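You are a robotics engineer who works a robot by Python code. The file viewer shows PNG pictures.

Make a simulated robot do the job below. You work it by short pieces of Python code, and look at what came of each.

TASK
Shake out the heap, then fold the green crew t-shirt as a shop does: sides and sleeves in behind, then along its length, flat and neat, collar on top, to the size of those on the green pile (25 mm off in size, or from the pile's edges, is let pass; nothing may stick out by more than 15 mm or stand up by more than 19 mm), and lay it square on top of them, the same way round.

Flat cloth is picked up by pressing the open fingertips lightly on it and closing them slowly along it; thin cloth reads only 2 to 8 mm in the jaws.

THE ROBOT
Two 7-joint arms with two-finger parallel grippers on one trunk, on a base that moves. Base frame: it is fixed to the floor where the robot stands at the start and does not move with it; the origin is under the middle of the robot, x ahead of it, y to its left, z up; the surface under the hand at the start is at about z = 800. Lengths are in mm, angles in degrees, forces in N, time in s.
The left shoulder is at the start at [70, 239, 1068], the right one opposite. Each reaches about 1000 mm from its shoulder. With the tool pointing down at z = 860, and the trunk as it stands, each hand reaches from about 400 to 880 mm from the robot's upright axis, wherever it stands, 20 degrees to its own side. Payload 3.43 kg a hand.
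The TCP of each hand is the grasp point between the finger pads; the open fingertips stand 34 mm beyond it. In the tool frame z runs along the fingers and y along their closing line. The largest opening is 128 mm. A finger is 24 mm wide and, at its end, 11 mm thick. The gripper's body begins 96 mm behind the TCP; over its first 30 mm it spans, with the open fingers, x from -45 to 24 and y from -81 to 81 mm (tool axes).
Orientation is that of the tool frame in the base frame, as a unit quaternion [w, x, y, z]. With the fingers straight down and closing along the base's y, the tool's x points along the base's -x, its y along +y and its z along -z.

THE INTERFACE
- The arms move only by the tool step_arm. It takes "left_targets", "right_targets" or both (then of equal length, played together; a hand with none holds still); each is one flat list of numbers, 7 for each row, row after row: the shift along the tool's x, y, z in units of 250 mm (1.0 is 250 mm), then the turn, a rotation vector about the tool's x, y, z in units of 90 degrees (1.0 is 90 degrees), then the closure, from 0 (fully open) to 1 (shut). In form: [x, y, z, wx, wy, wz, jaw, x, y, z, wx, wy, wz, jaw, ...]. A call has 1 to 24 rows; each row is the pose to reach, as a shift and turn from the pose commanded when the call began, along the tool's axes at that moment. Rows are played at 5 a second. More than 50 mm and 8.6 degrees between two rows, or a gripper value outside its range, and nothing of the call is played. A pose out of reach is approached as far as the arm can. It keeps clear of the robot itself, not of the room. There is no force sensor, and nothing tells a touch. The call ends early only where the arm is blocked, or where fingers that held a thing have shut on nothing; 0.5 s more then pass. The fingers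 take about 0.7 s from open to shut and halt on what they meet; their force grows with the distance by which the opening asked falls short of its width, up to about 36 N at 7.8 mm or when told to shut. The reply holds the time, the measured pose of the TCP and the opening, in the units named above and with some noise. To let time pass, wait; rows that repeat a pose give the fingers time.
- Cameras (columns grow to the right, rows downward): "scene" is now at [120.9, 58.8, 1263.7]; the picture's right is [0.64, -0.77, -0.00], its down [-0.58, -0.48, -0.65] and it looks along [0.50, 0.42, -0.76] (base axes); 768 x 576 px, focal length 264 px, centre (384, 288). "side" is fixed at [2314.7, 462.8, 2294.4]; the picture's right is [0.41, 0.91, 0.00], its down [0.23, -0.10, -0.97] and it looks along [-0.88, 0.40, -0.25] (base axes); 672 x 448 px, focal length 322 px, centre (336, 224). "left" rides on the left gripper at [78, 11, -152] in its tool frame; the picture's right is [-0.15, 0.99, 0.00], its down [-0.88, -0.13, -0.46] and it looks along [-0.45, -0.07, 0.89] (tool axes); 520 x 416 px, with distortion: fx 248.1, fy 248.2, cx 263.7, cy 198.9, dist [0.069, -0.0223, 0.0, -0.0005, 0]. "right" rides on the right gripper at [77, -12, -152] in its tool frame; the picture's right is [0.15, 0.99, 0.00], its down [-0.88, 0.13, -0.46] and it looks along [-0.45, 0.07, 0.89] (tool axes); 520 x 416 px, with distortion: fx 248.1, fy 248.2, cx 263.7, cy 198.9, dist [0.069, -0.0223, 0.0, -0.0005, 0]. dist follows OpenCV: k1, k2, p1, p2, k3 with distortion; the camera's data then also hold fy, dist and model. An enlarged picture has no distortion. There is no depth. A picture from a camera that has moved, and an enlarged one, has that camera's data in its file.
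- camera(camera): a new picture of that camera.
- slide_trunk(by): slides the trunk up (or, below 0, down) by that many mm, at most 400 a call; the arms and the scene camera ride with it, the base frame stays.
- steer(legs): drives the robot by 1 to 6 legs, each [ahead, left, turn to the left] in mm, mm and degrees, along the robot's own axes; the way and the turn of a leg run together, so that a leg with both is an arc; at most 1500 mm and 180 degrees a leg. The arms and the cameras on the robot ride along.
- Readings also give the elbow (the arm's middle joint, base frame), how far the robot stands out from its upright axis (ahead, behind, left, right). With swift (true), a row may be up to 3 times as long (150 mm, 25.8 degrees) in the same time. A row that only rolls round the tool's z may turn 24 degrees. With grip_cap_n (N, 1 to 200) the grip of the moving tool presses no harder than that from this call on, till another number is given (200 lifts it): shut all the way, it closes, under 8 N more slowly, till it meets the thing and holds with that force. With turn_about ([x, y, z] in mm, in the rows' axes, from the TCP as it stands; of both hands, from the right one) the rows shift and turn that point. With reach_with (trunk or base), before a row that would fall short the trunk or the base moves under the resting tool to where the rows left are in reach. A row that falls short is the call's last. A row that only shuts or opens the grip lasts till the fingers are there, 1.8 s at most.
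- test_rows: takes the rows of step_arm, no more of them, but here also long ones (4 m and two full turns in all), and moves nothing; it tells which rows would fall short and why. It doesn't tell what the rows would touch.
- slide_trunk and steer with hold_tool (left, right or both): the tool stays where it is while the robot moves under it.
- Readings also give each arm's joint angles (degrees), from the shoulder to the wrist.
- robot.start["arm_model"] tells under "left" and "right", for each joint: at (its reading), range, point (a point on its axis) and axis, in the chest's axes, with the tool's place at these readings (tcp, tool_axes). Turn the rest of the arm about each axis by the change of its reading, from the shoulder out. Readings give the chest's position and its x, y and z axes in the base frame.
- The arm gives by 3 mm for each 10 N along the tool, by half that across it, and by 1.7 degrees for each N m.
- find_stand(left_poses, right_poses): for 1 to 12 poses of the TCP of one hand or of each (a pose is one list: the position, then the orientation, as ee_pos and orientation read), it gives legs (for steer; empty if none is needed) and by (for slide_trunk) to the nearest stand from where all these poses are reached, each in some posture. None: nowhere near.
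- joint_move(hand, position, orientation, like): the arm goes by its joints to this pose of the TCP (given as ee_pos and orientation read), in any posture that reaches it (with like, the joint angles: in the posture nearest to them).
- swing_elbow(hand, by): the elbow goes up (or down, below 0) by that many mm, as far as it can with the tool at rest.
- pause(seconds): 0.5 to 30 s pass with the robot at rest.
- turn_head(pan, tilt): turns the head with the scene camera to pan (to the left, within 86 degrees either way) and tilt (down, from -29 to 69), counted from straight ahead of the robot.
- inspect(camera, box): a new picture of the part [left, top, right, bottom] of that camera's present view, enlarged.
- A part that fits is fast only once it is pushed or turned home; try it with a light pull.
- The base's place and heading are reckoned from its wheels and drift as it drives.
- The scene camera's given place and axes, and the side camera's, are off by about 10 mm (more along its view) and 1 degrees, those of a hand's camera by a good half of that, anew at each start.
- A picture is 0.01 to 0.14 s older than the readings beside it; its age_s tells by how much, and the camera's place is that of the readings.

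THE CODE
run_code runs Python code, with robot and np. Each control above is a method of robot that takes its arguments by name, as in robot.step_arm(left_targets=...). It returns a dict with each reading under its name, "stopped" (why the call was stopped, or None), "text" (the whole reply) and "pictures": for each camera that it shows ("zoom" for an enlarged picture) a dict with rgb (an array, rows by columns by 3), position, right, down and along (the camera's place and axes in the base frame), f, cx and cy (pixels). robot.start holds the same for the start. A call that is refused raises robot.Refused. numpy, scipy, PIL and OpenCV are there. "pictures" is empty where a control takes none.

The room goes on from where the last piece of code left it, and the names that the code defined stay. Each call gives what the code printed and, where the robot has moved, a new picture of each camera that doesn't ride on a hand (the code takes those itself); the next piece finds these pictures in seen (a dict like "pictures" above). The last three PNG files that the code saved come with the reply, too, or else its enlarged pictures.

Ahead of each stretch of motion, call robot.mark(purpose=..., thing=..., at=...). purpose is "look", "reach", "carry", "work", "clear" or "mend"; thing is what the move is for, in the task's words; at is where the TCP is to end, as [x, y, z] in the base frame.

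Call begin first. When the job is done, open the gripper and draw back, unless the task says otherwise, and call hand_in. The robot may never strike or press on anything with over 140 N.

Request:
begin()

```text
The code runs in /workdir/runs/start0.
t: 0.0
left_ee_pos: [332.6, 510.1, 1097.9]
left_orientation: [0.0, 0.0, 1.0, 0.0]
left_gripper_width: 128.1
left_joint angles: [24.2, 117.2, 0.1, 117.6, 124.5, -99.8, 24.8]
left_elbow: [19.0, 620.0, 1260.0]
right_ee_pos: [434.2, 83.0, 1078.9]
right_orientation: [-0.001, 0.0, 1.0, -0.001]
right_gripper_width: 128.1
right_joint angles: [116.5, 6.1, -80.5, 100.8, -61.6, 96.2, -81.5]
right_elbow: [452.0, -253.0, 1265.0]
trunk travel left (down, up): [-548.0, 392.0]
robot x, y, heading: [-1.1, 0.4, 0.2]
stands out: [530.0, 300.0, 710.0, 320.0]
chest position: [2.9, 2.3, 1067.8]
chest axes: [[1.0, 0.0, -0.0027], [0.0, 1.0, -0.0021], [0.0027, 0.0021, 1.0]]
head pan, tilt: [39.7, 49.0]
at 0 s; pictures: scene, side
```

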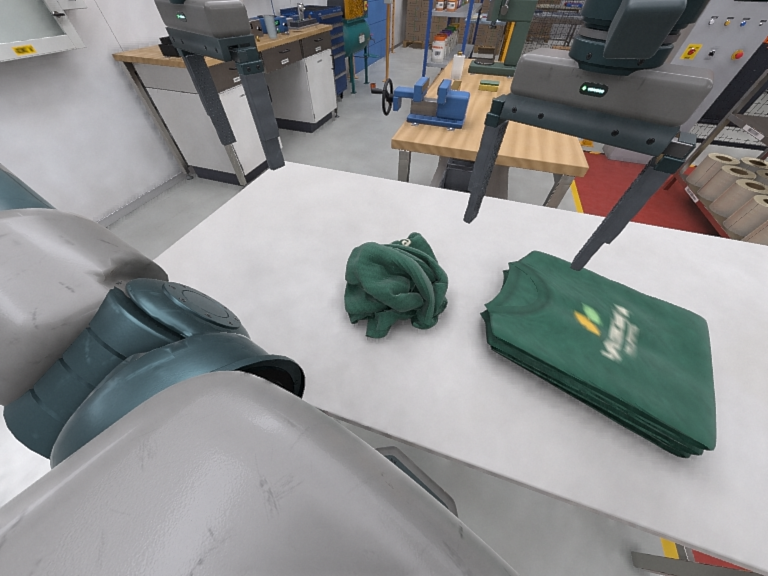

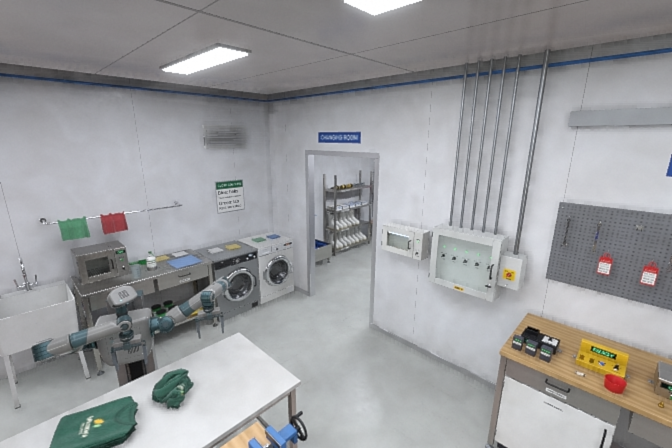

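```python
import json
s=robot.start
print(s.keys())
for k,v in s['pictures'].items():
    print(k,{a:(b if a!='rgb' else b.shape) for a,b in v.items()})
print(s['arm_model'])
print(s['text'])
from PIL import Image
for c in ['left','right']:
    r=robot.camera(camera=c)
    p=r['pictures'][c]
    print({a:(b if a!='rgb' else b.shape) for a,b in p.items()})
    Image.fromarray(p['rgb']).save(c+'.png')
r=robot.inspect(camera='side',box=[0,280,336,448])
Image.fromarray(r['pictures']['zoom']['rgb']).save('z.png')
```

```text
dict_keys(['stopped', 'text', 't', 'left_ee_pos', 'left_orientation', 'left_gripper_width', 'left_joint angles', 'left_elbow', 'right_ee_pos', 'right_orientation', 'right_gripper_width', 'right_joint angles', 'right_elbow', 'trunk travel left (down, up)', 'robot x, y, heading', 'stands out', 'chest position', 'chest axes', 'head pan, tilt', 'pictures', 'arm_model'])
scene {'position': array([ 120.9,   58.8, 1263.7]), 'right': array([ 6.392e-01, -7.691e-01, -1.000e-04]), 'down': array([-0.5826, -0.4841, -0.6528]), 'along': array([ 0.502 ,  0.4173, -0.7575]), 'f': 264.4, 'cx': 384.0, 'cy': 288.0, 'age_s': 0.039, 'rgb': (576, 768, 3)}
right {'position': array([ 357.3,   71.1, 1231.6]), 'right': array([-0.146 ,  0.9893, -0.0019]), 'down': array([0.8825, 0.1311, 0.4516]), 'along': array([ 0.447 ,  0.0642, -0.8922]), 'f': 248.1, 'cx': 263.7, 'cy': 198.9, 'fy': 248.2, 'dist': array([ 0.069 , -0.0223,  0.    , -0.0005,  0.    ]), 'model': 'radial', 'age_s': 0.031, 'rgb': (416, 520, 3)}
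left {'position': array([ 255.3,  521.4, 1250. ]), 'right': array([ 0.1458,  0.9893, -0.0013]), 'down': array([ 0.8814, -0.1293,  0.4544]), 'along': array([ 0.4494, -0.0674, -0.8908]), 'f': 248.1, 'cx': 263.7, 'cy': 198.9, 'fy': 248.2, 'dist': array([ 0.069 , -0.0223,  0.    , -0.0005,  0.    ]), 'model': 'radial', 'age_s': 0.039, 'rgb': (416, 520, 3)}
side {'position': array([2314.7,  462.8, 2294.4]), 'right': array([0.4123, 0.911 , 0.    ]), 'down': array([ 0.2311, -0.1046, -0.9673]), 'along': array([-0.8812,  0.3988, -0.2537]), 'f': 321.9, 'cx': 336.0, 'cy': 224.0, 'age_s': 0.088, 'rgb': (448, 672, 3)}
{'left': {'at': [24.2, 117.21, 0.11, 117.58, 124.48, -99.78, 24.77], 'range': [[-66.0, 170.0], [-23.0, 147.0], [-147.0, 147.0], [2.0, 144.0], [-164.0, 164.0], [-115.0, 115.0], [-172.0, 172.0]], 'point': [[67.1, 161.0, 0.9], [67.1, 237.2, 1.0], [42.9, 351.4, 54.8], [16.1, 617.7, 193.8], [120.7, 598.9, 230.8], [325.4, 504.4, 270.4], [325.7, 504.7, 215.4]], 'axis': [[0.0, -1.0, -0.0021], [0.911, -0.0009, 0.4124], [0.1885, -0.8885, -0.4184], [0.3684, 0.4589, -0.8085], [-0.8942, 0.4129, -0.1731], [-0.4183, -0.9083, -0.006], [-0.0055, -0.0041, 1.0]], 'slides': [False, False, False, False, False, False, False], 'tcp': [326.6, 505.4, 34.4], 'tool_axes': [[-1.0, -0.0008, -0.0055], [-0.0008, 1.0, 0.0041], [0.0055, 0.0041, -1.0]]}, 'right': {'at': [116.51, 6.11, -80.47, 100.76, -61.64, 96.2, -81.52], 'range': [[-66.0, 170.0], [-23.0, 147.0], [-147.0, 147.0], [2.0, 144.0], [-164.0, 164.0], [-115.0, 115.0], [-172.0, 172.0]], 'point': [[67.1, -165.6, 0.2], [67.1, -241.7, 0.0], [181.3, -255.5, 57.3], [448.4, -255.7, 197.5], [461.2, -147.3, 224.9], [427.6, 77.7, 250.2], [427.8, 77.9, 195.2]], 'axis': [[0.0, -1.0, -0.0021], [0.4488, 0.0019, -0.8936], [0.8886, -0.1074, 0.446], [-0.4583,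 -0.1664, 0.8731], [-0.1468, 0.983, 0.1103], [-0.9891, -0.1473, -0.0033], [0.0029, 0.0027, -1.0]], 'slides': [False, False, False, False, False, False, False], 'tcp': [428.3, 78.4, 14.2], 'tool_axes': [[-1.0, 0.0002, -0.0029], [0.0002, 1.0, 0.0027], [0.0029, 0.0027, -1.0]]}}
t: 0.0
left_ee_pos: [332.6, 510.1, 1097.9]
left_orientation: [0.0, 0.0, 1.0, 0.0]
left_gripper_width: 128.1
left_joint angles: [24.2, 117.2, 0.1, 117.6, 124.5, -99.8, 24.8]
left_elbow: [19.0, 620.0, 1260.0]
right_ee_pos: [434.2, 83.0, 1078.9]
right_orientation: [-0.001, 0.0, 1.0, -0.001]
right_gripper_width: 128.1
right_joint angles: [116.5, 6.1, -80.5, 100.8, -61.6, 96.2, -81.5]
right_elbow: [452.0, -253.0, 1265.0]
trunk travel left (down, up): [-548.0, 392.0]
robot x, y, heading: [-1.1, 0.4, 0.2]
stands out: [530.0, 300.0, 710.0, 320.0]
chest position: [2.9, 2.3, 1067.8]
chest axes: [[1.0, 0.0, -0.0027], [0.0, 1.0, -0.0021], [0.0027, 0.0021, 1.0]]
head pan, tilt: [39.7, 49.0]
{'position': array([ 255.3,  521.4, 1250. ]), 'right': array([ 0.1458,  0.9893, -0.0013]), 'down': array([ 0.8814, -0.1293,  0.4544]), 'along': array([ 0.4494, -0.0674, -0.8908]), 'f': 248.1, 'cx': 263.7, 'cy': 198.9, 'fy': 248.2, 'dist': array([ 0.069 , -0.0223,  0.    , -0.0005,  0.    ]), 'model': 'radial', 'age_s': 0.039, 'rgb': (416, 520, 3)}
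{'position': array([ 357.3,   71.1, 1231.6]), 'right': array([-0.146 ,  0.9893, -0.0019]), 'down': array([0.8825, 0.1311, 0.4516]), 'along': array([ 0.447 ,  0.0642, -0.8922]), 'f': 248.1, 'cx': 263.7, 'cy': 198.9, 'fy': 248.2, 'dist': array([ 0.069 , -0.0223,  0.    , -0.0005,  0.    ]), 'model': 'radial', 'age_s': 0.031, 'rgb': (416, 520, 3)}
at 0 s; pictures: left.png, right.png, z.png
```

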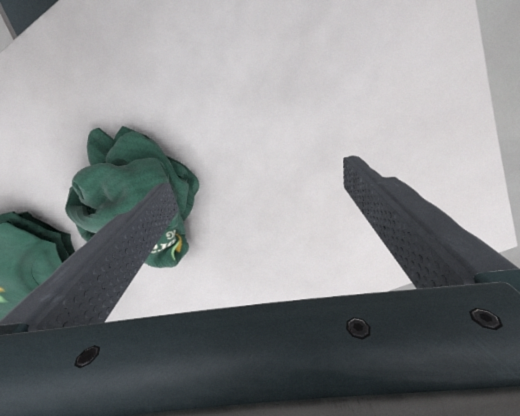

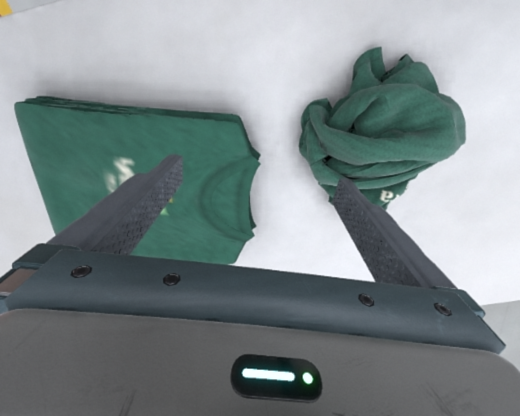

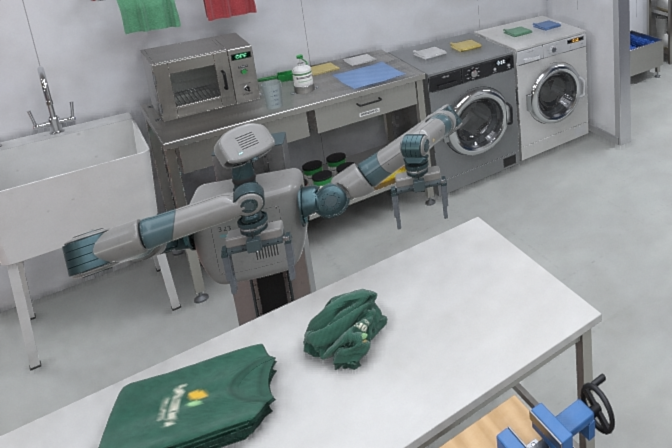

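```python
import cv2
from scipy.spatial.transform import Rotation as Rot
def ray(p,u,v):
    if 'dist' in p and p['dist'] is not None:
        K=np.array([[p['f'],0,p['cx']],[0,p.get('fy',p['f']),p['cy']],[0,0,1.]])
        x,y=cv2.undistortPoints(np.array([[[u,v]]],float),K,np.array(p['dist'],float))[0,0]
    else:
        x=(u-p['cx'])/p['f']; y=(v-p['cy'])/p['f']
    d=np.array(p['along'])+x*np.array(p['right'])+y*np.array(p['down'])
    return np.array(p['position'],float),d/np.linalg.norm(d)
def onz(p,u,v,z=800):
    o,d=ray(p,u,v); return o+d*(z-o[2])/d[2]
def proj(p,P):
    P=np.asarray(P,float); q=P-np.array(p['position'])
    zz=q@np.array(p['along']); zz=np.where(zz<1,1e-3,zz)
    x=q@np.array(p['right'])/zz; y=q@np.array(p['down'])/zz
    if 'dist' in p and p['dist'] is not None:
        k1,k2,p1,p2,k3=p['dist']; r2=x*x+y*y
        bad=r2>3.0
        rad=1+k1*r2+k2*r2**2+k3*r2**3
        xd=x*rad+2*p1*x*y+p2*(r2+2*x*x); yd=y*rad+p1*(r2+2*y*y)+2*p2*x*y
        x=np.where(bad,1e3,xd);y=np.where(bad,1e3,yd)
    return np.stack([p['f']*x+p['cx'],p.get('fy',p['f'])*y+p['cy']],-1)
def tri(*obs):
    A=np.zeros((3,3));b=np.zeros(3);rs=[]
    for p,u,v in obs:
        o,d=ray(p,u,v);M=np.eye(3)-np.outer(d,d);A+=M;b+=M@o;rs.append((o,M))
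    X=np.linalg.solve(A,b)
    return X,[round(float(np.linalg.norm(M@(X-o))),1) for o,M in rs]
def topview(p,xr=(150,1000),yr=(-700,1000),z=800,sc=0.7,grid=100,name=None,gain=1.0):
    # picture up = +x, left = +y
    H=int((xr[1]-xr[0])*sc);W=int((yr[1]-yr[0])*sc)
    X=xr[1]-(np.arange(H)+.5)/sc;Y=yr[1]-(np.arange(W)+.5)/sc
    XX,YY=np.meshgrid(X,Y,indexing='ij')
    uv=proj(p,np.stack([XX,YY,np.full_like(XX,z)],-1)).astype(np.float32)
    im=cv2.remap(np.ascontiguousarray(p['rgb']),uv[...,0]-.5,uv[...,1]-.5,cv2.INTER_CUBIC)
    if gain!=1: im=np.clip(im.astype(float)*gain,0,255).astype(np.uint8)
    if grid:
        ov=im.copy()
        for x in range(int(np.ceil(xr[0]/grid))*grid,int(xr[1])+1,grid):
            r=int((xr[1]-x)*sc);cv2.line(ov,(0,r),(W,r),(255,0,0),1)
        for y in range(int(np.ceil(yr[0]/grid))*grid,int(yr[1])+1,grid):
            c=int((yr[1]-y)*sc);cv2.line(ov,(c,0),(c,H),(255,0,0),1)
        im=cv2.addWeighted(im,.7,ov,.3,0)
        for x in range(int(np.ceil(xr[0]/grid))*grid,int(xr[1])+1,grid):
            r=int((xr[1]-x)*sc);cv2.putText(im,str(x),(2,r-2),0,.4,(0,0,255),1)
        for y in range(int(np.ceil(yr[0]/grid))*grid,int(yr[1])+1,grid):
            c=int((yr[1]-y)*sc);cv2.putText(im,str(y),(c+2,H-4),0,.4,(0,0,255),1)
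    if name: Image.fromarray(im).save(name)
    return im
def cam(c): return robot.camera(camera=c)['pictures'][c]
def zoom(c,box,name=None,gain=1):
    p=robot.inspect(camera=c,box=[int(b) for b in box])['pictures']['zoom']
    if name: Image.fromarray(np.clip(p['rgb'].astype(float)*gain,0,255).astype(np.uint8)).save(name)
    return p
P0=s['pictures']
topview(P0['scene'],name='a.png');topview(P0['side'],name='b.png')
z=zoom('scene',[320,200,500,350],'c.png',1.6)
print(z['rgb'].shape,z['f'],z['cx'],z['cy'])
print(onz(P0['scene'],287,161),onz(P0['side'],240,333),onz(P0['side'],300,381))
```

```text
(576, 768, 3) 1015.2 284.2 337.9
[ 692.65089416 1032.35408706  800.        ] [-65.84824288 698.54976355 800.        ] [636.7332591  969.32562921 800.        ]
at 0 s; pictures: a.png, b.png, c.png
```

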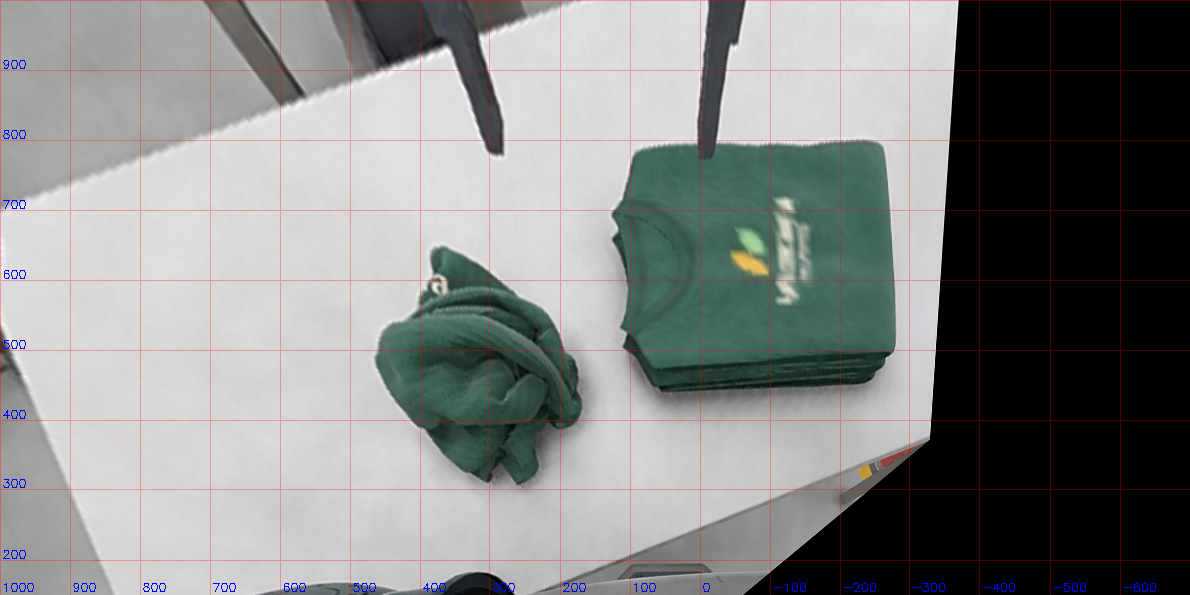

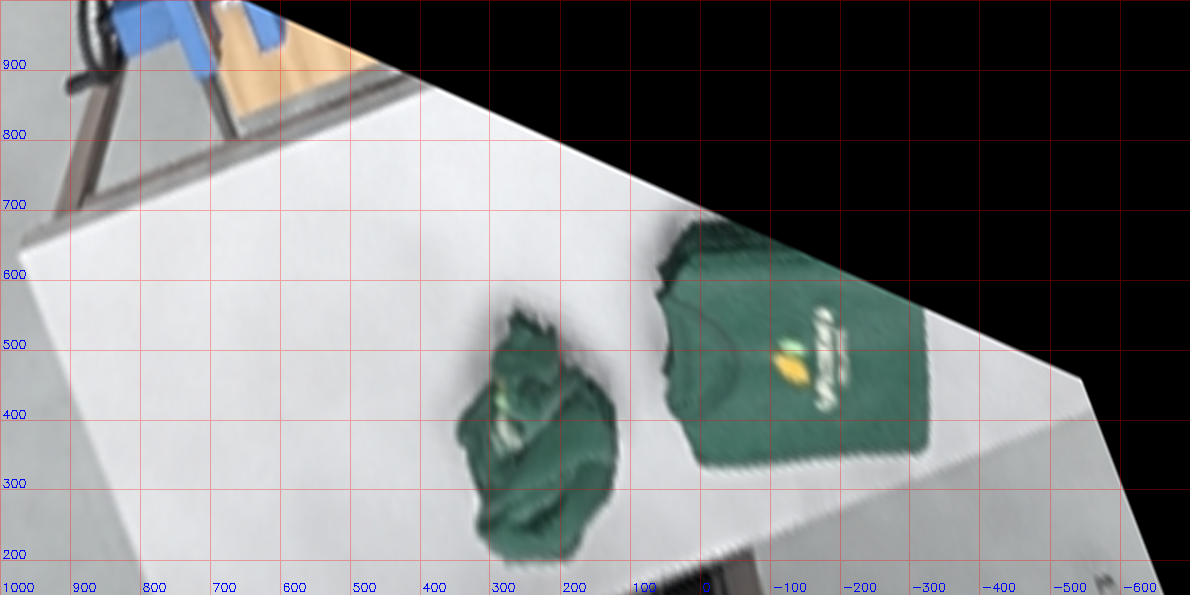

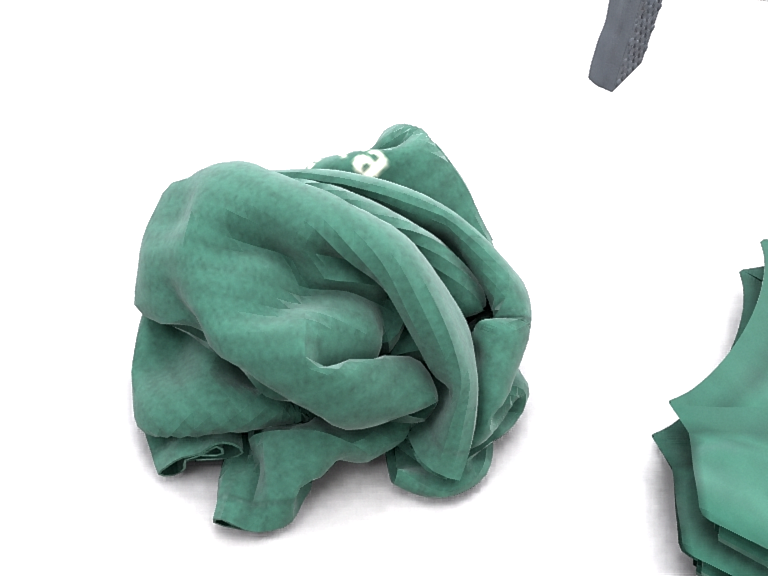

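```python
zs=zoom('scene',[464,230,744,470],'a.png',1.5)
zr=zoom('right',[0,60,280,284],'b.png',1.5)
zl=zoom('left',[0,100,240,292],'c.png',1.5)
for z in (zs,zr,zl): print(z['rgb'].shape,z['f'],z['cx'],z['cy'],z['along'],z.get('dist'))
```

```text
(576, 768, 3) 634.5 -144.0 139.2 [ 0.502   0.4173 -0.7575] None
(417, 520, 3) 469.1 482.1 257.6 [ 0.447   0.0642 -0.8922] None
(417, 520, 3) 544.9 561.8 214.7 [ 0.4494 -0.0674 -0.8908] None
at 0 s; pictures: a.png, b.png, c.png
```

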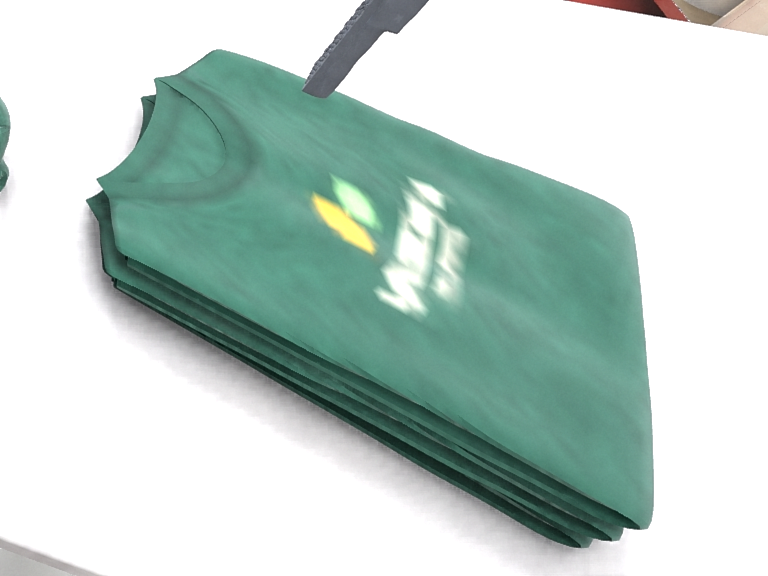

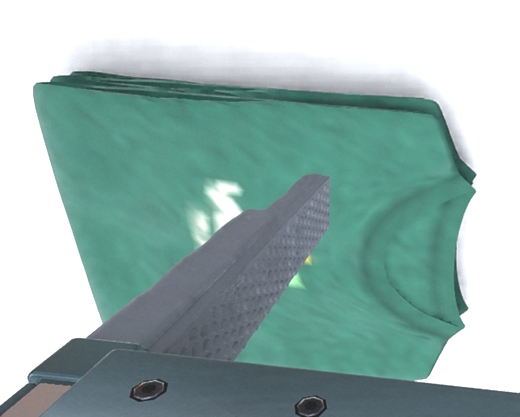

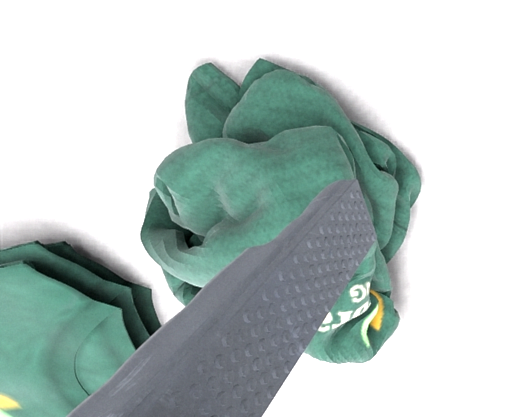

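```python
np.set_printoptions(precision=1,suppress=True)
for n,a,b in [('nc',(97,180),(475,191)),('fc',(155,79),(465,326)),('ns',(118,252),(437,116)),('nf',(648,527),(35,85)),('fs',(217,50),(428,378))]:
    print(n,tri((zs,*a),(zr,*b)))
zd=zoom('side',[40,360,172,448],'a.png',1.5)
zh=zoom('side',[138,358,208,414],'b.png',1.8)
zt=zoom('scene',[440,130,620,280],'c.png',1.3)
```

```text
nc (array([481.9,  94.8, 857.9]), [11.9, 11.9])
fc (array([608.3, 103.7, 871.1]), [12.2, 12.2])
ns (array([425.1,  55.5, 865.3]), [9.6, 9.6])
nf (array([ 442.6, -231.1,  876.2]), [7.4, 7.4])
fs (array([657.9,  74.9, 889.6]), [11.2, 11.2])
at 0 s; pictures: a.png, b.png, c.png
```

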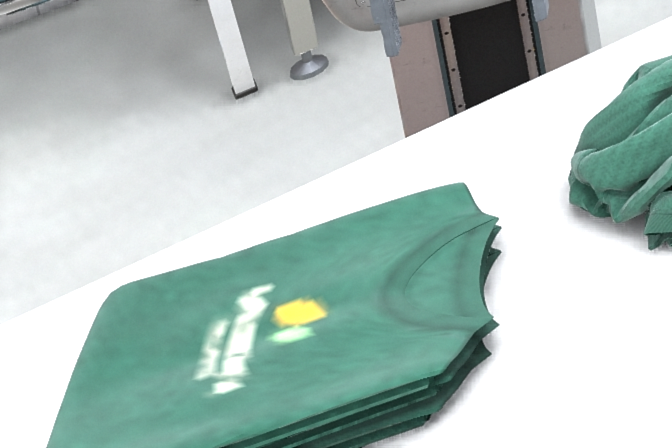

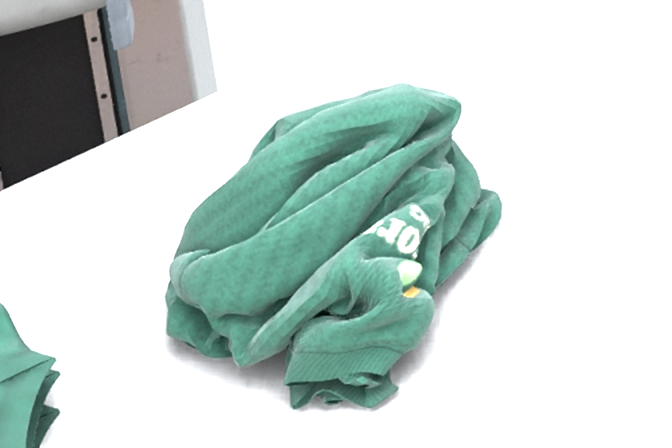

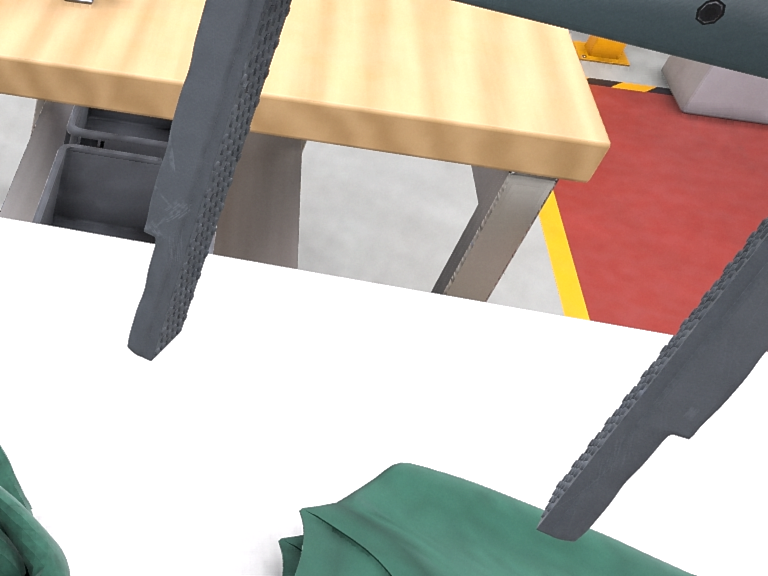

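```python
def quat2R(q): return Rot.from_quat([q[1],q[2],q[3],q[0]]).as_matrix()
def R2quat(R):
    x,y,z,w=Rot.from_matrix(R).as_quat(); return [w,x,y,z]
def toolpts(rd,h):
    R=quat2R(rd[h+'_orientation']);p=np.array(rd[h+'_ee_pos']);w=rd[h+'_gripper_width']/2
    return {(sx,sy):p+R@np.array([sx*8,sy*w,34]) for sx in(-1,1) for sy in (-1,1)}
def draw(p,pts,name,gain=1.3):
    im=np.clip(p['rgb']*float(gain),0,255).astype(np.uint8).copy()
    for P in pts:
        u,v=proj(p,P)
        if abs(u)<5000 and abs(v)<5000: cv2.circle(im,(int(u),int(v)),2,(255,0,0),-1)
    Image.fromarray(im).save(name)
pts=list(toolpts(s,'left').values())+list(toolpts(s,'right').values())
zt2=zoom('scene',[200,110,328,206])
zfl=zoom('left',[140,120,400,250]);zfr=zoom('right',[140,120,400,250])
draw(zt,pts,'a.png');draw(zt2,pts,'b.png')
draw(zfl,pts,'t1.png');draw(zfr,pts,'t2.png')
a=np.array(Image.open('t1.png'));b=np.array(Image.open('t2.png'));print(a.shape,b.shape)
Image.fromarray(cv2.resize(np.vstack([a,b]),None,fx=2,fy=2,interpolation=cv2.INTER_CUBIC)).save('c.png')
```

```text
(417, 520, 3) (417, 520, 3)
at 0 s; pictures: t1.png, t2.png, c.png
```

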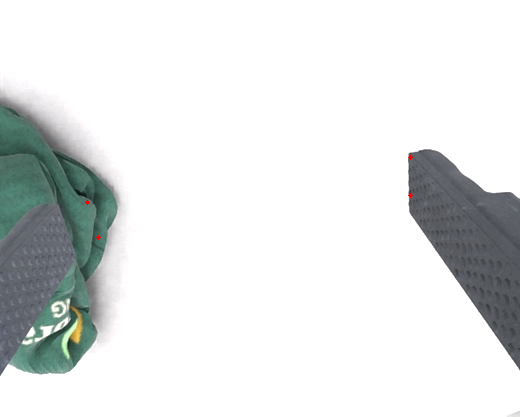

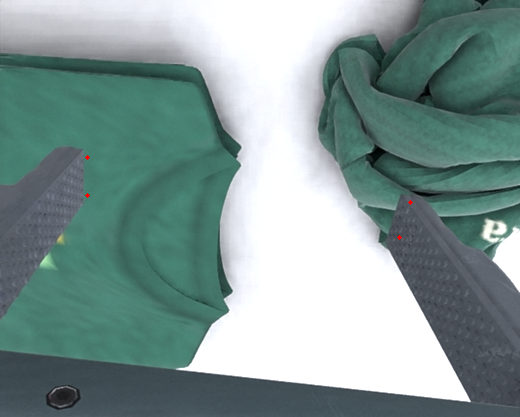

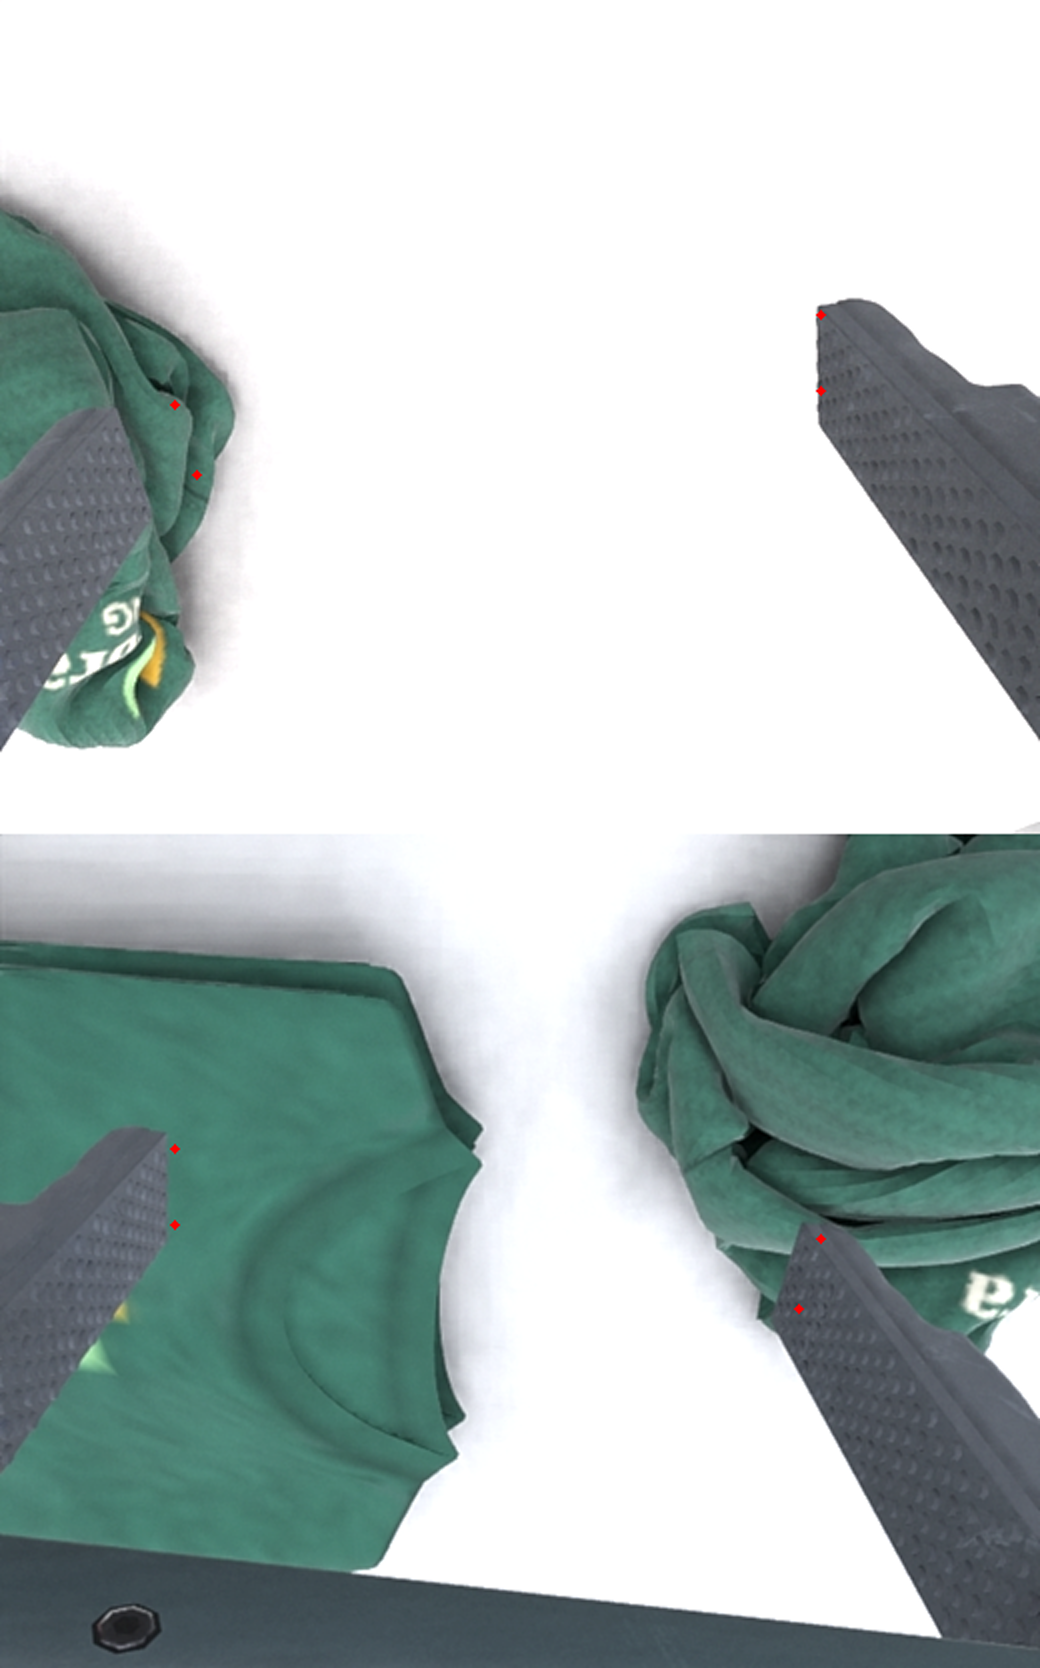

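```python
def toolpts(rd,h):
    R=quat2R(rd[h+'_orientation']);p=np.array(rd[h+'_ee_pos']);w=rd[h+'_gripper_width']/2
    return {(sx,sy):p+R@np.array([sx*12,sy*w,34]) for sx in(-1,1) for sy in (-1,1)}
pts=list(toolpts(s,'left').values())+list(toolpts(s,'right').values())
draw(zt,pts,'a.png');draw(zt2,pts,'b.png')
for h in ('left','right'):
    for k,v in toolpts(s,h).items(): print(h,k,v,proj(zt,v),proj(zt2,v))
zs3=zoom('side',[110,300,310,420])
draw(zs3,pts,'c.png')
```

```text
left (-1, -1) [ 344.6  446.1 1063.9] [-546.2  159.4] [526.5 369.1]
left (-1, 1) [ 344.6  574.1 1063.9] [-713.9   77.8] [264.5 241.7]
left (1, -1) [ 320.6  446.1 1063.9] [-594.7  180.7] [450.8 402.4]
left (1, 1) [ 320.6  574.1 1063.9] [-761.1   94.6] [190.7 267.9]
right (-1, -1) [ 446.1   18.9 1045. ] [599.1 517.6] [2316.   928.9]
right (-1, 1) [ 446.1  147.  1044.7] [212.1 359.1] [1711.3  681.2]
right (1, -1) [ 422.1   18.9 1045.1] [578.5 561.2] [2283.8  997. ]
right (1, 1) [ 422.1  147.  1044.8] [181.3 390.7] [1663.2  730.5]
at 0 s; pictures: a.png, b.png, c.png
```

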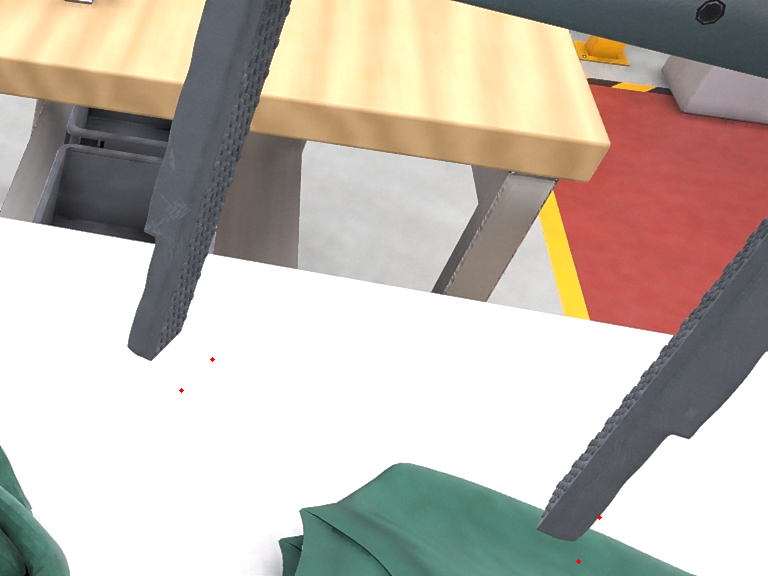

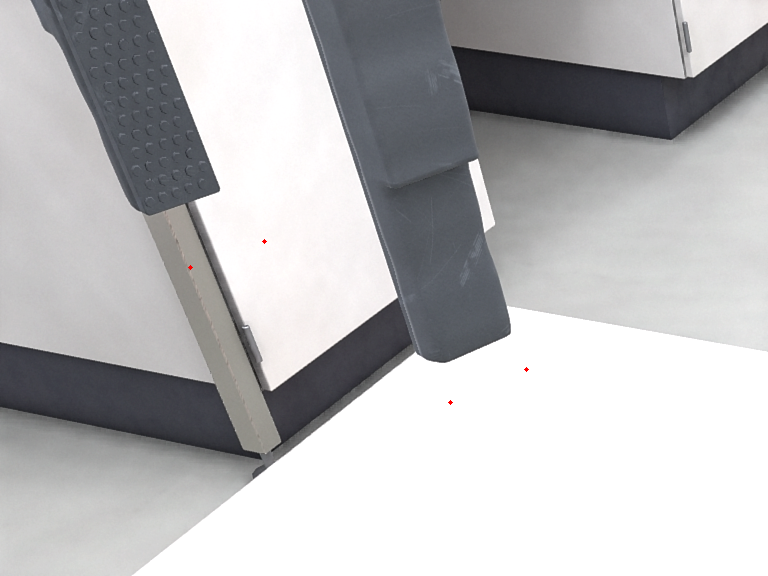

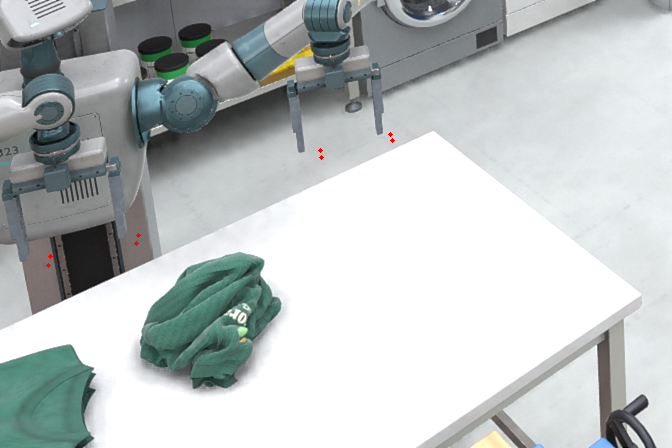

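```python
from scipy.optimize import least_squares
CN=['scene','left','right','side']
CAL={c:np.zeros(6) for c in CN}
def corr(p,c,x=None):
    x=CAL[c] if x is None else x
    M=np.stack([p['right'],p['down'],p['along']],1)
    U,_,Vt=np.linalg.svd(M);M=U@Vt
    q=dict(p);q['position']=np.array(p['position'])+M@x[:3]
    M2=M@Rot.from_rotvec(np.radians(x[3:])).as_matrix()
    q['right'],q['down'],q['along']=M2.T
    q['raw']=p
    return q
TL=toolpts(s,'left');TR=toolpts(s,'right')
# (camera, picture, point or name, u, v, sigma in picture px)
OBS=[('scene',zt,TR[1,1],151,360,3),('scene',zt,TR[-1,1],181,331,3),('scene',zt,TR[1,-1],537,530,3),
('scene',zt2,TL[-1,1],219,191,4),('scene',zt2,TL[1,1],146,214,4),('scene',zt2,TL[1,-1],418,355,6),
('side',zs3,TR[-1,-1],26,262,2),('side',zs3,TR[-1,1],118,240,2),('side',zs3,TL[-1,-1],303,152,2),('side',zs3,TL[-1,1],378,134,2),
('left',zfl,TL[1,1],409,153,2),('left',zfl,TL[-1,1],410,213,2),('left',zfl,TL[1,-1],58,203.5,2),('left',zfl,TL[-1,-1],76.5,260.5,3),
('right',zfr,TR[1,-1],83,149.5,2),('right',zfr,TR[-1,-1],84,202,3),('right',zfr,TR[1,1],401.5,194,2),('right',zfr,TR[-1,1],388,244,2),
('scene',zs,'nc',97,180,1.5),('right',zr,'nc',475,191,1.5),('side',zd,'nc',499,219,2),('left',zl,'nc',121,310,2),
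('scene',zs,'fc',155,79,1.5),('right',zr,'fc',465,326,1.5),('side',zd,'fc',493,317,2),
('scene',zs,'ns',118,252,4),('right',zr,'ns',437,116,3),('side',zd,'ns',465,184,4),('left',zl,'ns',23,260,4),
('scene',zs,'nf',648,527,5),('right',zr,'nf',35,85,3),('side',zd,'nf',108,292,6),
('scene',zs,'fs',217,50,5),('right',zr,'fs',428,378,6),('side',zd,'fs',441,373,6),
('scene',zs,'nc0',86,200,2),('right',zr,'nc0',476,176,3),('left',zl,'nc0',153,289,2),
('side',zs3,'tc',641,294,2),('left',P0['left'],'tc',517,247,2),
]
def BA():
    names=sorted({o[2] for o in OBS if isinstance(o[2],str)})
    X0=[tri(*[(corr(o[1],o[0]),o[3],o[4]) for o in OBS if isinstance(o[2],str) and o[2]==n])[0] for n in names]
    sig={'scene':[8,8,14,1,1,1],'side':[8,8,14,1,1,1],'left':[5,5,9,.6,.6,.6],'right':[5,5,9,.6,.6,.6]}
    def f(x):
        r=[]
        for c,p,P,u,v,sg in OBS:
            i=CN.index(c)
            if isinstance(P,str): j=names.index(P);P=x[24+3*j:27+3*j]
            r+=list((proj(corr(p,c,x[6*i:6*i+6]),P)-[u,v])/sg)
        for i,c in enumerate(CN): r+=list(x[6*i:6*i+6]/sig[c])
        return np.array(r)
    R=least_squares(f,np.concatenate([CAL[c] for c in CN]+X0),loss='soft_l1')
    for i,c in enumerate(CN): CAL[c]=R.x[6*i:6*i+6];print(c,np.round(CAL[c],2).tolist())
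    out={n:R.x[24+3*j:27+3*j] for j,n in enumerate(names)}
    r=f(R.x)
    print('big',[(o[0],o[2] if isinstance(o[2],str) else 'tip',r[2*k:2*k+2]) for k,o in enumerate(OBS) if np.abs(r[2*k:2*k+2]).max()>1.5])
    return out
FE=BA()
for k,v in FE.items(): print(k,v)
topview(corr(P0['scene'],'scene'),xr=(350,800),yr=(-350,200),z=FE['nc'][2],sc=1.6,name='a.png',gain=1.4)
topview(corr(P0['scene'],'scene'),xr=(-100,1100),yr=(-500,1100),sc=.6,name='b.png')
topview(corr(P0['side'],'side'),xr=(-100,1100),yr=(-500,1100),sc=.6,name='c.png')
```

```text
scene [3.49, 5.12, -3.6, -0.95, 0.87, 0.01]
left [5.95, -3.84, 14.26, 0.27, -0.29, 0.38]
right [1.21, -0.21, -4.68, -0.16, 0.5, 0.05]
side [0.75, 0.62, 7.48, -0.38, 0.68, -0.09]
big [('right', 'nc0', array([0.3, 2.3]))]
fc [633.7  99.3 840.3]
fs [699.6  66.4 849.7]
nc [489.7  89.6 839. ]
nc0 [494.4  90.8 801.1]
nf [ 451.  -259.5  852.3]
ns [427.   48.7 851.1]
tc [665.9 992.9 800. ]
at 0 s; pictures: a.png, b.png, c.png
```

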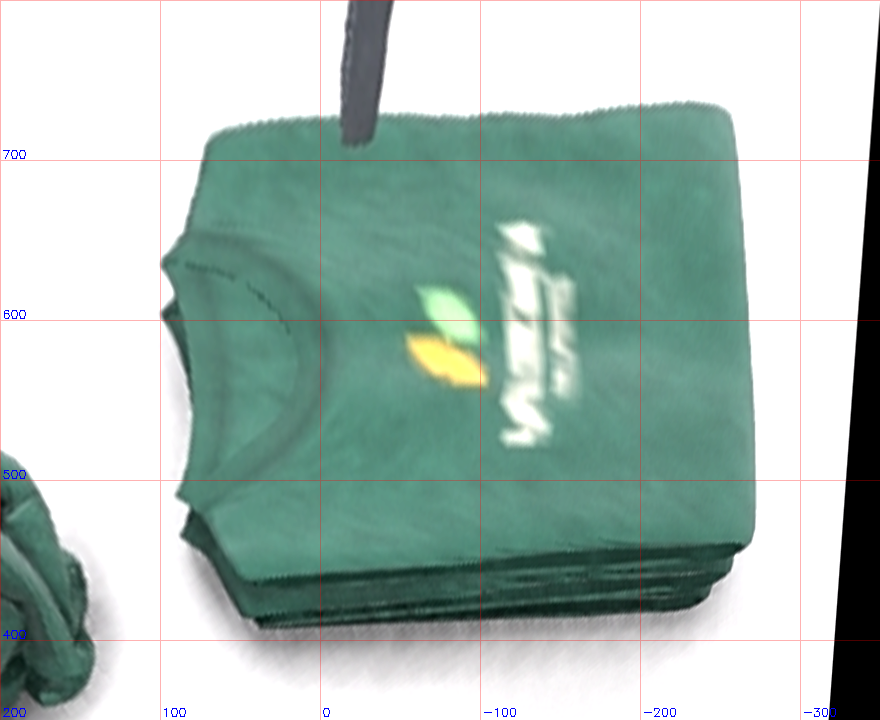

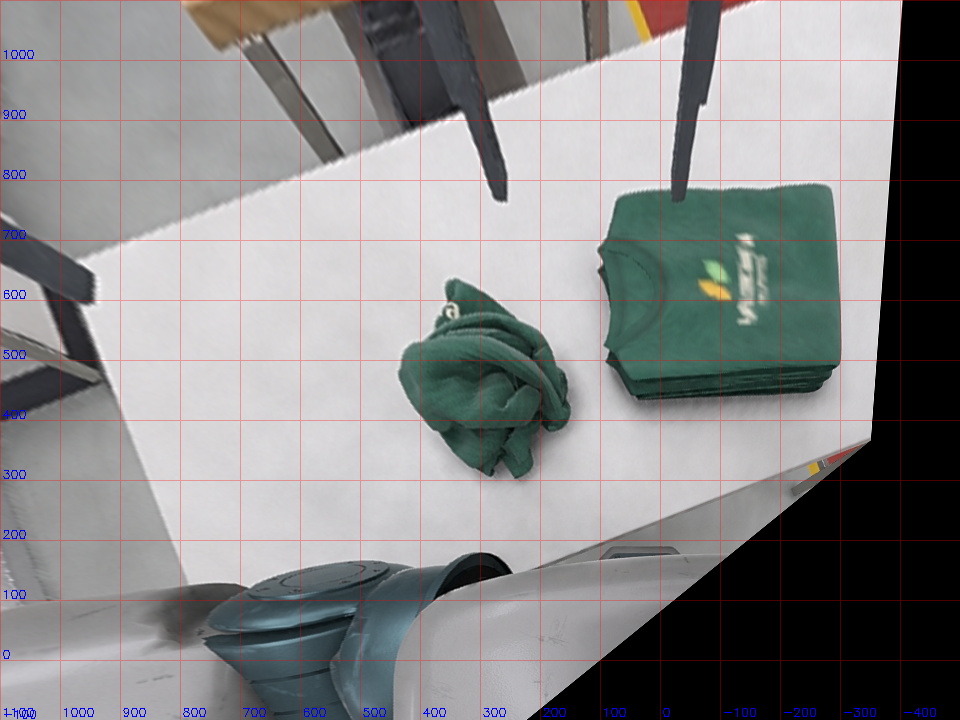

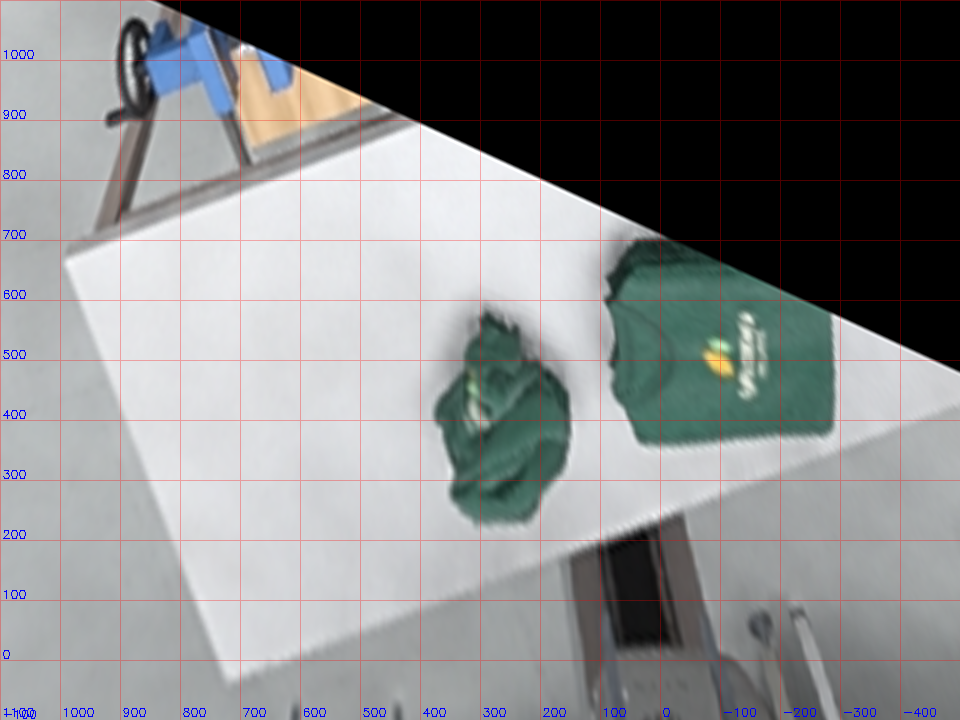

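```python
TH=np.radians(21.0)
def Rz(a): return Rot.from_euler('z',a,degrees=True).as_matrix()
class W: pass
W.R=Rz(21.0); W.t=np.zeros(3)     # base = R@T + t   (T: table frame; u ahead, v left)
def toB(p): return W.R@np.asarray(p,float)+W.t
def toT(p): return W.R.T@(np.asarray(p,float)-W.t)
def picT(p,c):
    q=corr(p,c)
    q['position']=toT(q['position'])
    for k in('right','down','along'): q[k]=W.R.T@q[k]
    q['cam']=c
    return q
def C(c): return picT(cam(c),c)
def Z(c,box,name=None,gain=1.4): return picT(zoom(c,box,name,gain),c)
def save(p,name,gain=1.4,sc=1):
    im=np.clip(p['rgb'].astype(float)*gain,0,255).astype(np.uint8)
    if sc!=1: im=cv2.resize(im,None,fx=sc,fy=sc,interpolation=cv2.INTER_CUBIC)
    Image.fromarray(im).save(name)
def ZP(c,P,rad,name=None,gain=1.5):
    p=C(c);u,v=proj(p,P);d=(np.asarray(P)-p['position'])@p['along'];r=rad*p['f']/d
    H,Wd=p['rgb'].shape[:2];rx=r*Wd/H
    rx=min(rx,Wd/2);r=min(r,H/2)
    u=np.clip(u,rx,Wd-rx);v=np.clip(v,r,H-r)
    return Z(c,[u-rx,v-r,u+rx,v+r],name,gain)
S=W();S.rd=s;S.cmd={};S.jaw={'left':0.,'right':0.}
def meas(h,rd=None):
    rd=rd or S.rd
    return toT(rd[h+'_ee_pos']),W.R.T@quat2R(rd[h+'_orientation'])
def sync():
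    for h in('left','right'): S.cmd[h]=meas(h)
sync()
def status():
    rd=S.rd
    for h in('left','right'):
        p,R=meas(h);print(h,p,'z',np.round(R[:,2],2).tolist(),'y',np.round(R[:,1],2).tolist(),'w',rd[h+'_gripper_width'],'q',np.round(rd[h+'_joint angles']).astype(int).tolist(),'elb',toT(rd[h+'_elbow']))
    x,y,a=rd['robot x, y, heading'];print('t',rd['t'],'robot',toT([x,y,0])[:2],round(a-np.degrees(np.arctan2(W.R[1,0],W.R[0,0])),1),'chest z',rd['chest position'][2],'stopped',rd['stopped'])
def ori(z,y):
    z=np.array(z,float);z/=np.linalg.norm(z);y=np.array(y,float);y=y-z*(y@z);y/=np.linalg.norm(y)
    return np.stack([np.cross(y,z),y,z],1)
DOWN=ori([0,0,-1],[0,1,0])
def O(yaw=0,pitch=0,roll=0):
    # pitch>0: fingers swing forward (about the closing line); roll>0: fingers swing toward tool +y; then yaw about vertical
    return Rz(yaw)@Rot.from_euler('y',-pitch,degrees=True).as_matrix()@Rot.from_euler('x',roll,degrees=True).as_matrix()@DOWN
def slerp(R0,R1,t): return R0@Rot.from_rotvec(Rot.from_matrix(R0.T@R1).as_rotvec()*t).as_matrix()
def ang(R0,R1): return np.degrees(np.linalg.norm(Rot.from_matrix(R0.T@R1).as_rotvec()))
def rows_of(h,seq):
    p0,R0=S.cmd[h];out=[]
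    for p,R,j in seq:
        out+=list(R0.T@(np.asarray(p)-p0)/250)+list(Rot.from_matrix(R0.T@R).as_rotvec()/(np.pi/2))+[float(np.clip(j,0,1))]
    return [float(x) for x in out]
def play(seqs,**kw):
    n=len(next(iter(seqs.values())))
    k=int(np.ceil(n/24));cuts=np.linspace(0,n,k+1).round().astype(int)
    for a,b in zip(cuts[:-1],cuts[1:]):
        args={h+'_targets':rows_of(h,q[a:b]) for h,q in seqs.items()}
        rd=robot.step_arm(**args,**kw);S.rd=rd
        bad=False
        for h,q in seqs.items():
            p,R,j=q[b-1];S.jaw[h]=j;pm,Rm=meas(h)
            if np.linalg.norm(pm-p)>12 or ang(R,Rm)>4 or rd['stopped']:
                print('OFF',h,pm-p,round(ang(R,Rm),1));S.cmd[h]=(pm,Rm);bad=True
            else: S.cmd[h]=(np.array(p,float),R)
        if bad or rd['stopped']:
            print(rd['text'][:700]);return False
    return True
def plan(step=40,astep=7.5,smooth=True,n=None,**wps):
    # wps: left=[(p,R,jaw),...], right=[...] (equal count; None keeps the last value); corners are rounded
    K=len(next(iter(wps.values())));full={}
    for h,w in wps.items():
        p,R=S.cmd[h];j=S.jaw[h];L=[(p,R,j)]
        for a,b,c in w:
            p=p if a is None else np.array(a,float);R=R if b is None else b;j=j if c is None else c;L.append((p,R,j))
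        full[h]=L
    d=[max(max(np.linalg.norm(L[i+1][0]-L[i][0])/step,ang(L[i][1],L[i+1][1])/astep,1e-3) for L in full.values()) for i in range(K)]
    cum=np.concatenate([[0],np.cumsum(d)]);N=n or max(1,int(np.ceil(cum[-1])))
    def at(L,x):
        i=min(np.searchsorted(cum,x,side='right')-1,K-1);t=(x-cum[i])/d[i]
        return L[i][0]*(1-t)+L[i+1][0]*t,slerp(L[i][1],L[i+1][1],t),L[i][2]*(1-t)+L[i+1][2]*t
    out={}
    for h,L in full.items():
        q=[at(L,x) for x in np.linspace(0,cum[-1],N+1)]
        if smooth and K>1 and N>3:
            P=np.array([a[0] for a in q]);P[1:-1]=.25*P[:-2]+.5*P[1:-1]+.25*P[2:]
            q=[(P[i],q[i][1],q[i][2]) for i in range(N+1)]
        out[h]=q[1:]
    return out
def test(seqs):
    n=len(next(iter(seqs.values())));idx=np.unique(np.linspace(0,n-1,min(n,24)).round().astype(int))
    r=robot.test_rows(**{h+'_targets':rows_of(h,[q[i] for i in idx]) for h,q in seqs.items()})
    print(n,'rows:',r['text'][:600]);return r
def mark(purpose,thing,at): robot.mark(purpose=purpose,thing=thing,at=[round(float(x),1) for x in toB(at)])
def J(w): return 1-w/128.
def did(rd): S.rd=rd;sync();return rd
for k,v in FE.items(): print(k,toT(v))
sd=picT(P0['side'],'side')
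for n,uv in [('counter leg',(100,401)),('sink leg',(89,406)),('sink leg2',(17,434)),('counter leg r',(215,352)),('washer',(230,345)),('washer2',(292,322))]:
    pass
topview(sd,xr=(-1600,1200),yr=(-800,2400),z=0,sc=.3,grid=200,name='a.png')
topview(sd,xr=(100,1100),yr=(-600,800),z=800,sc=.7,name='b.png')
zc=Z('side',[152,383,194,411],'c.png',2.0)
status()
```

```text
fc [ 627.2 -134.4  840.3]
fs [ 676.9 -188.7  849.7]
nc [489.3 -91.8 839. ]
nc0 [494.1 -92.4 801.1]
nf [ 328.1 -403.9  852.3]
ns [ 416.1 -107.6  851.1]
tc [977.5 688.3 800. ]
left [ 493.3  357.  1097.9] z [0.0, 0.0, -1.0] y [0.36, 0.93, 0.0] w 128.1 q [24, 117, 0, 118, 124, -100, 25] elb [ 239.9  572.  1260. ]
right [ 435.1  -78.1 1078.9] z [-0.0, -0.0, -1.0] y [0.36, 0.93, -0.0] w 128.1 q [116, 6, -80, 101, -62, 96, -82] elb [ 331.3 -398.2 1265. ]
t 0.0 robot [-0.9  0.8] -20.8 chest z 1067.8 stopped None
at 0 s; pictures: a.png, b.png, c.png
```

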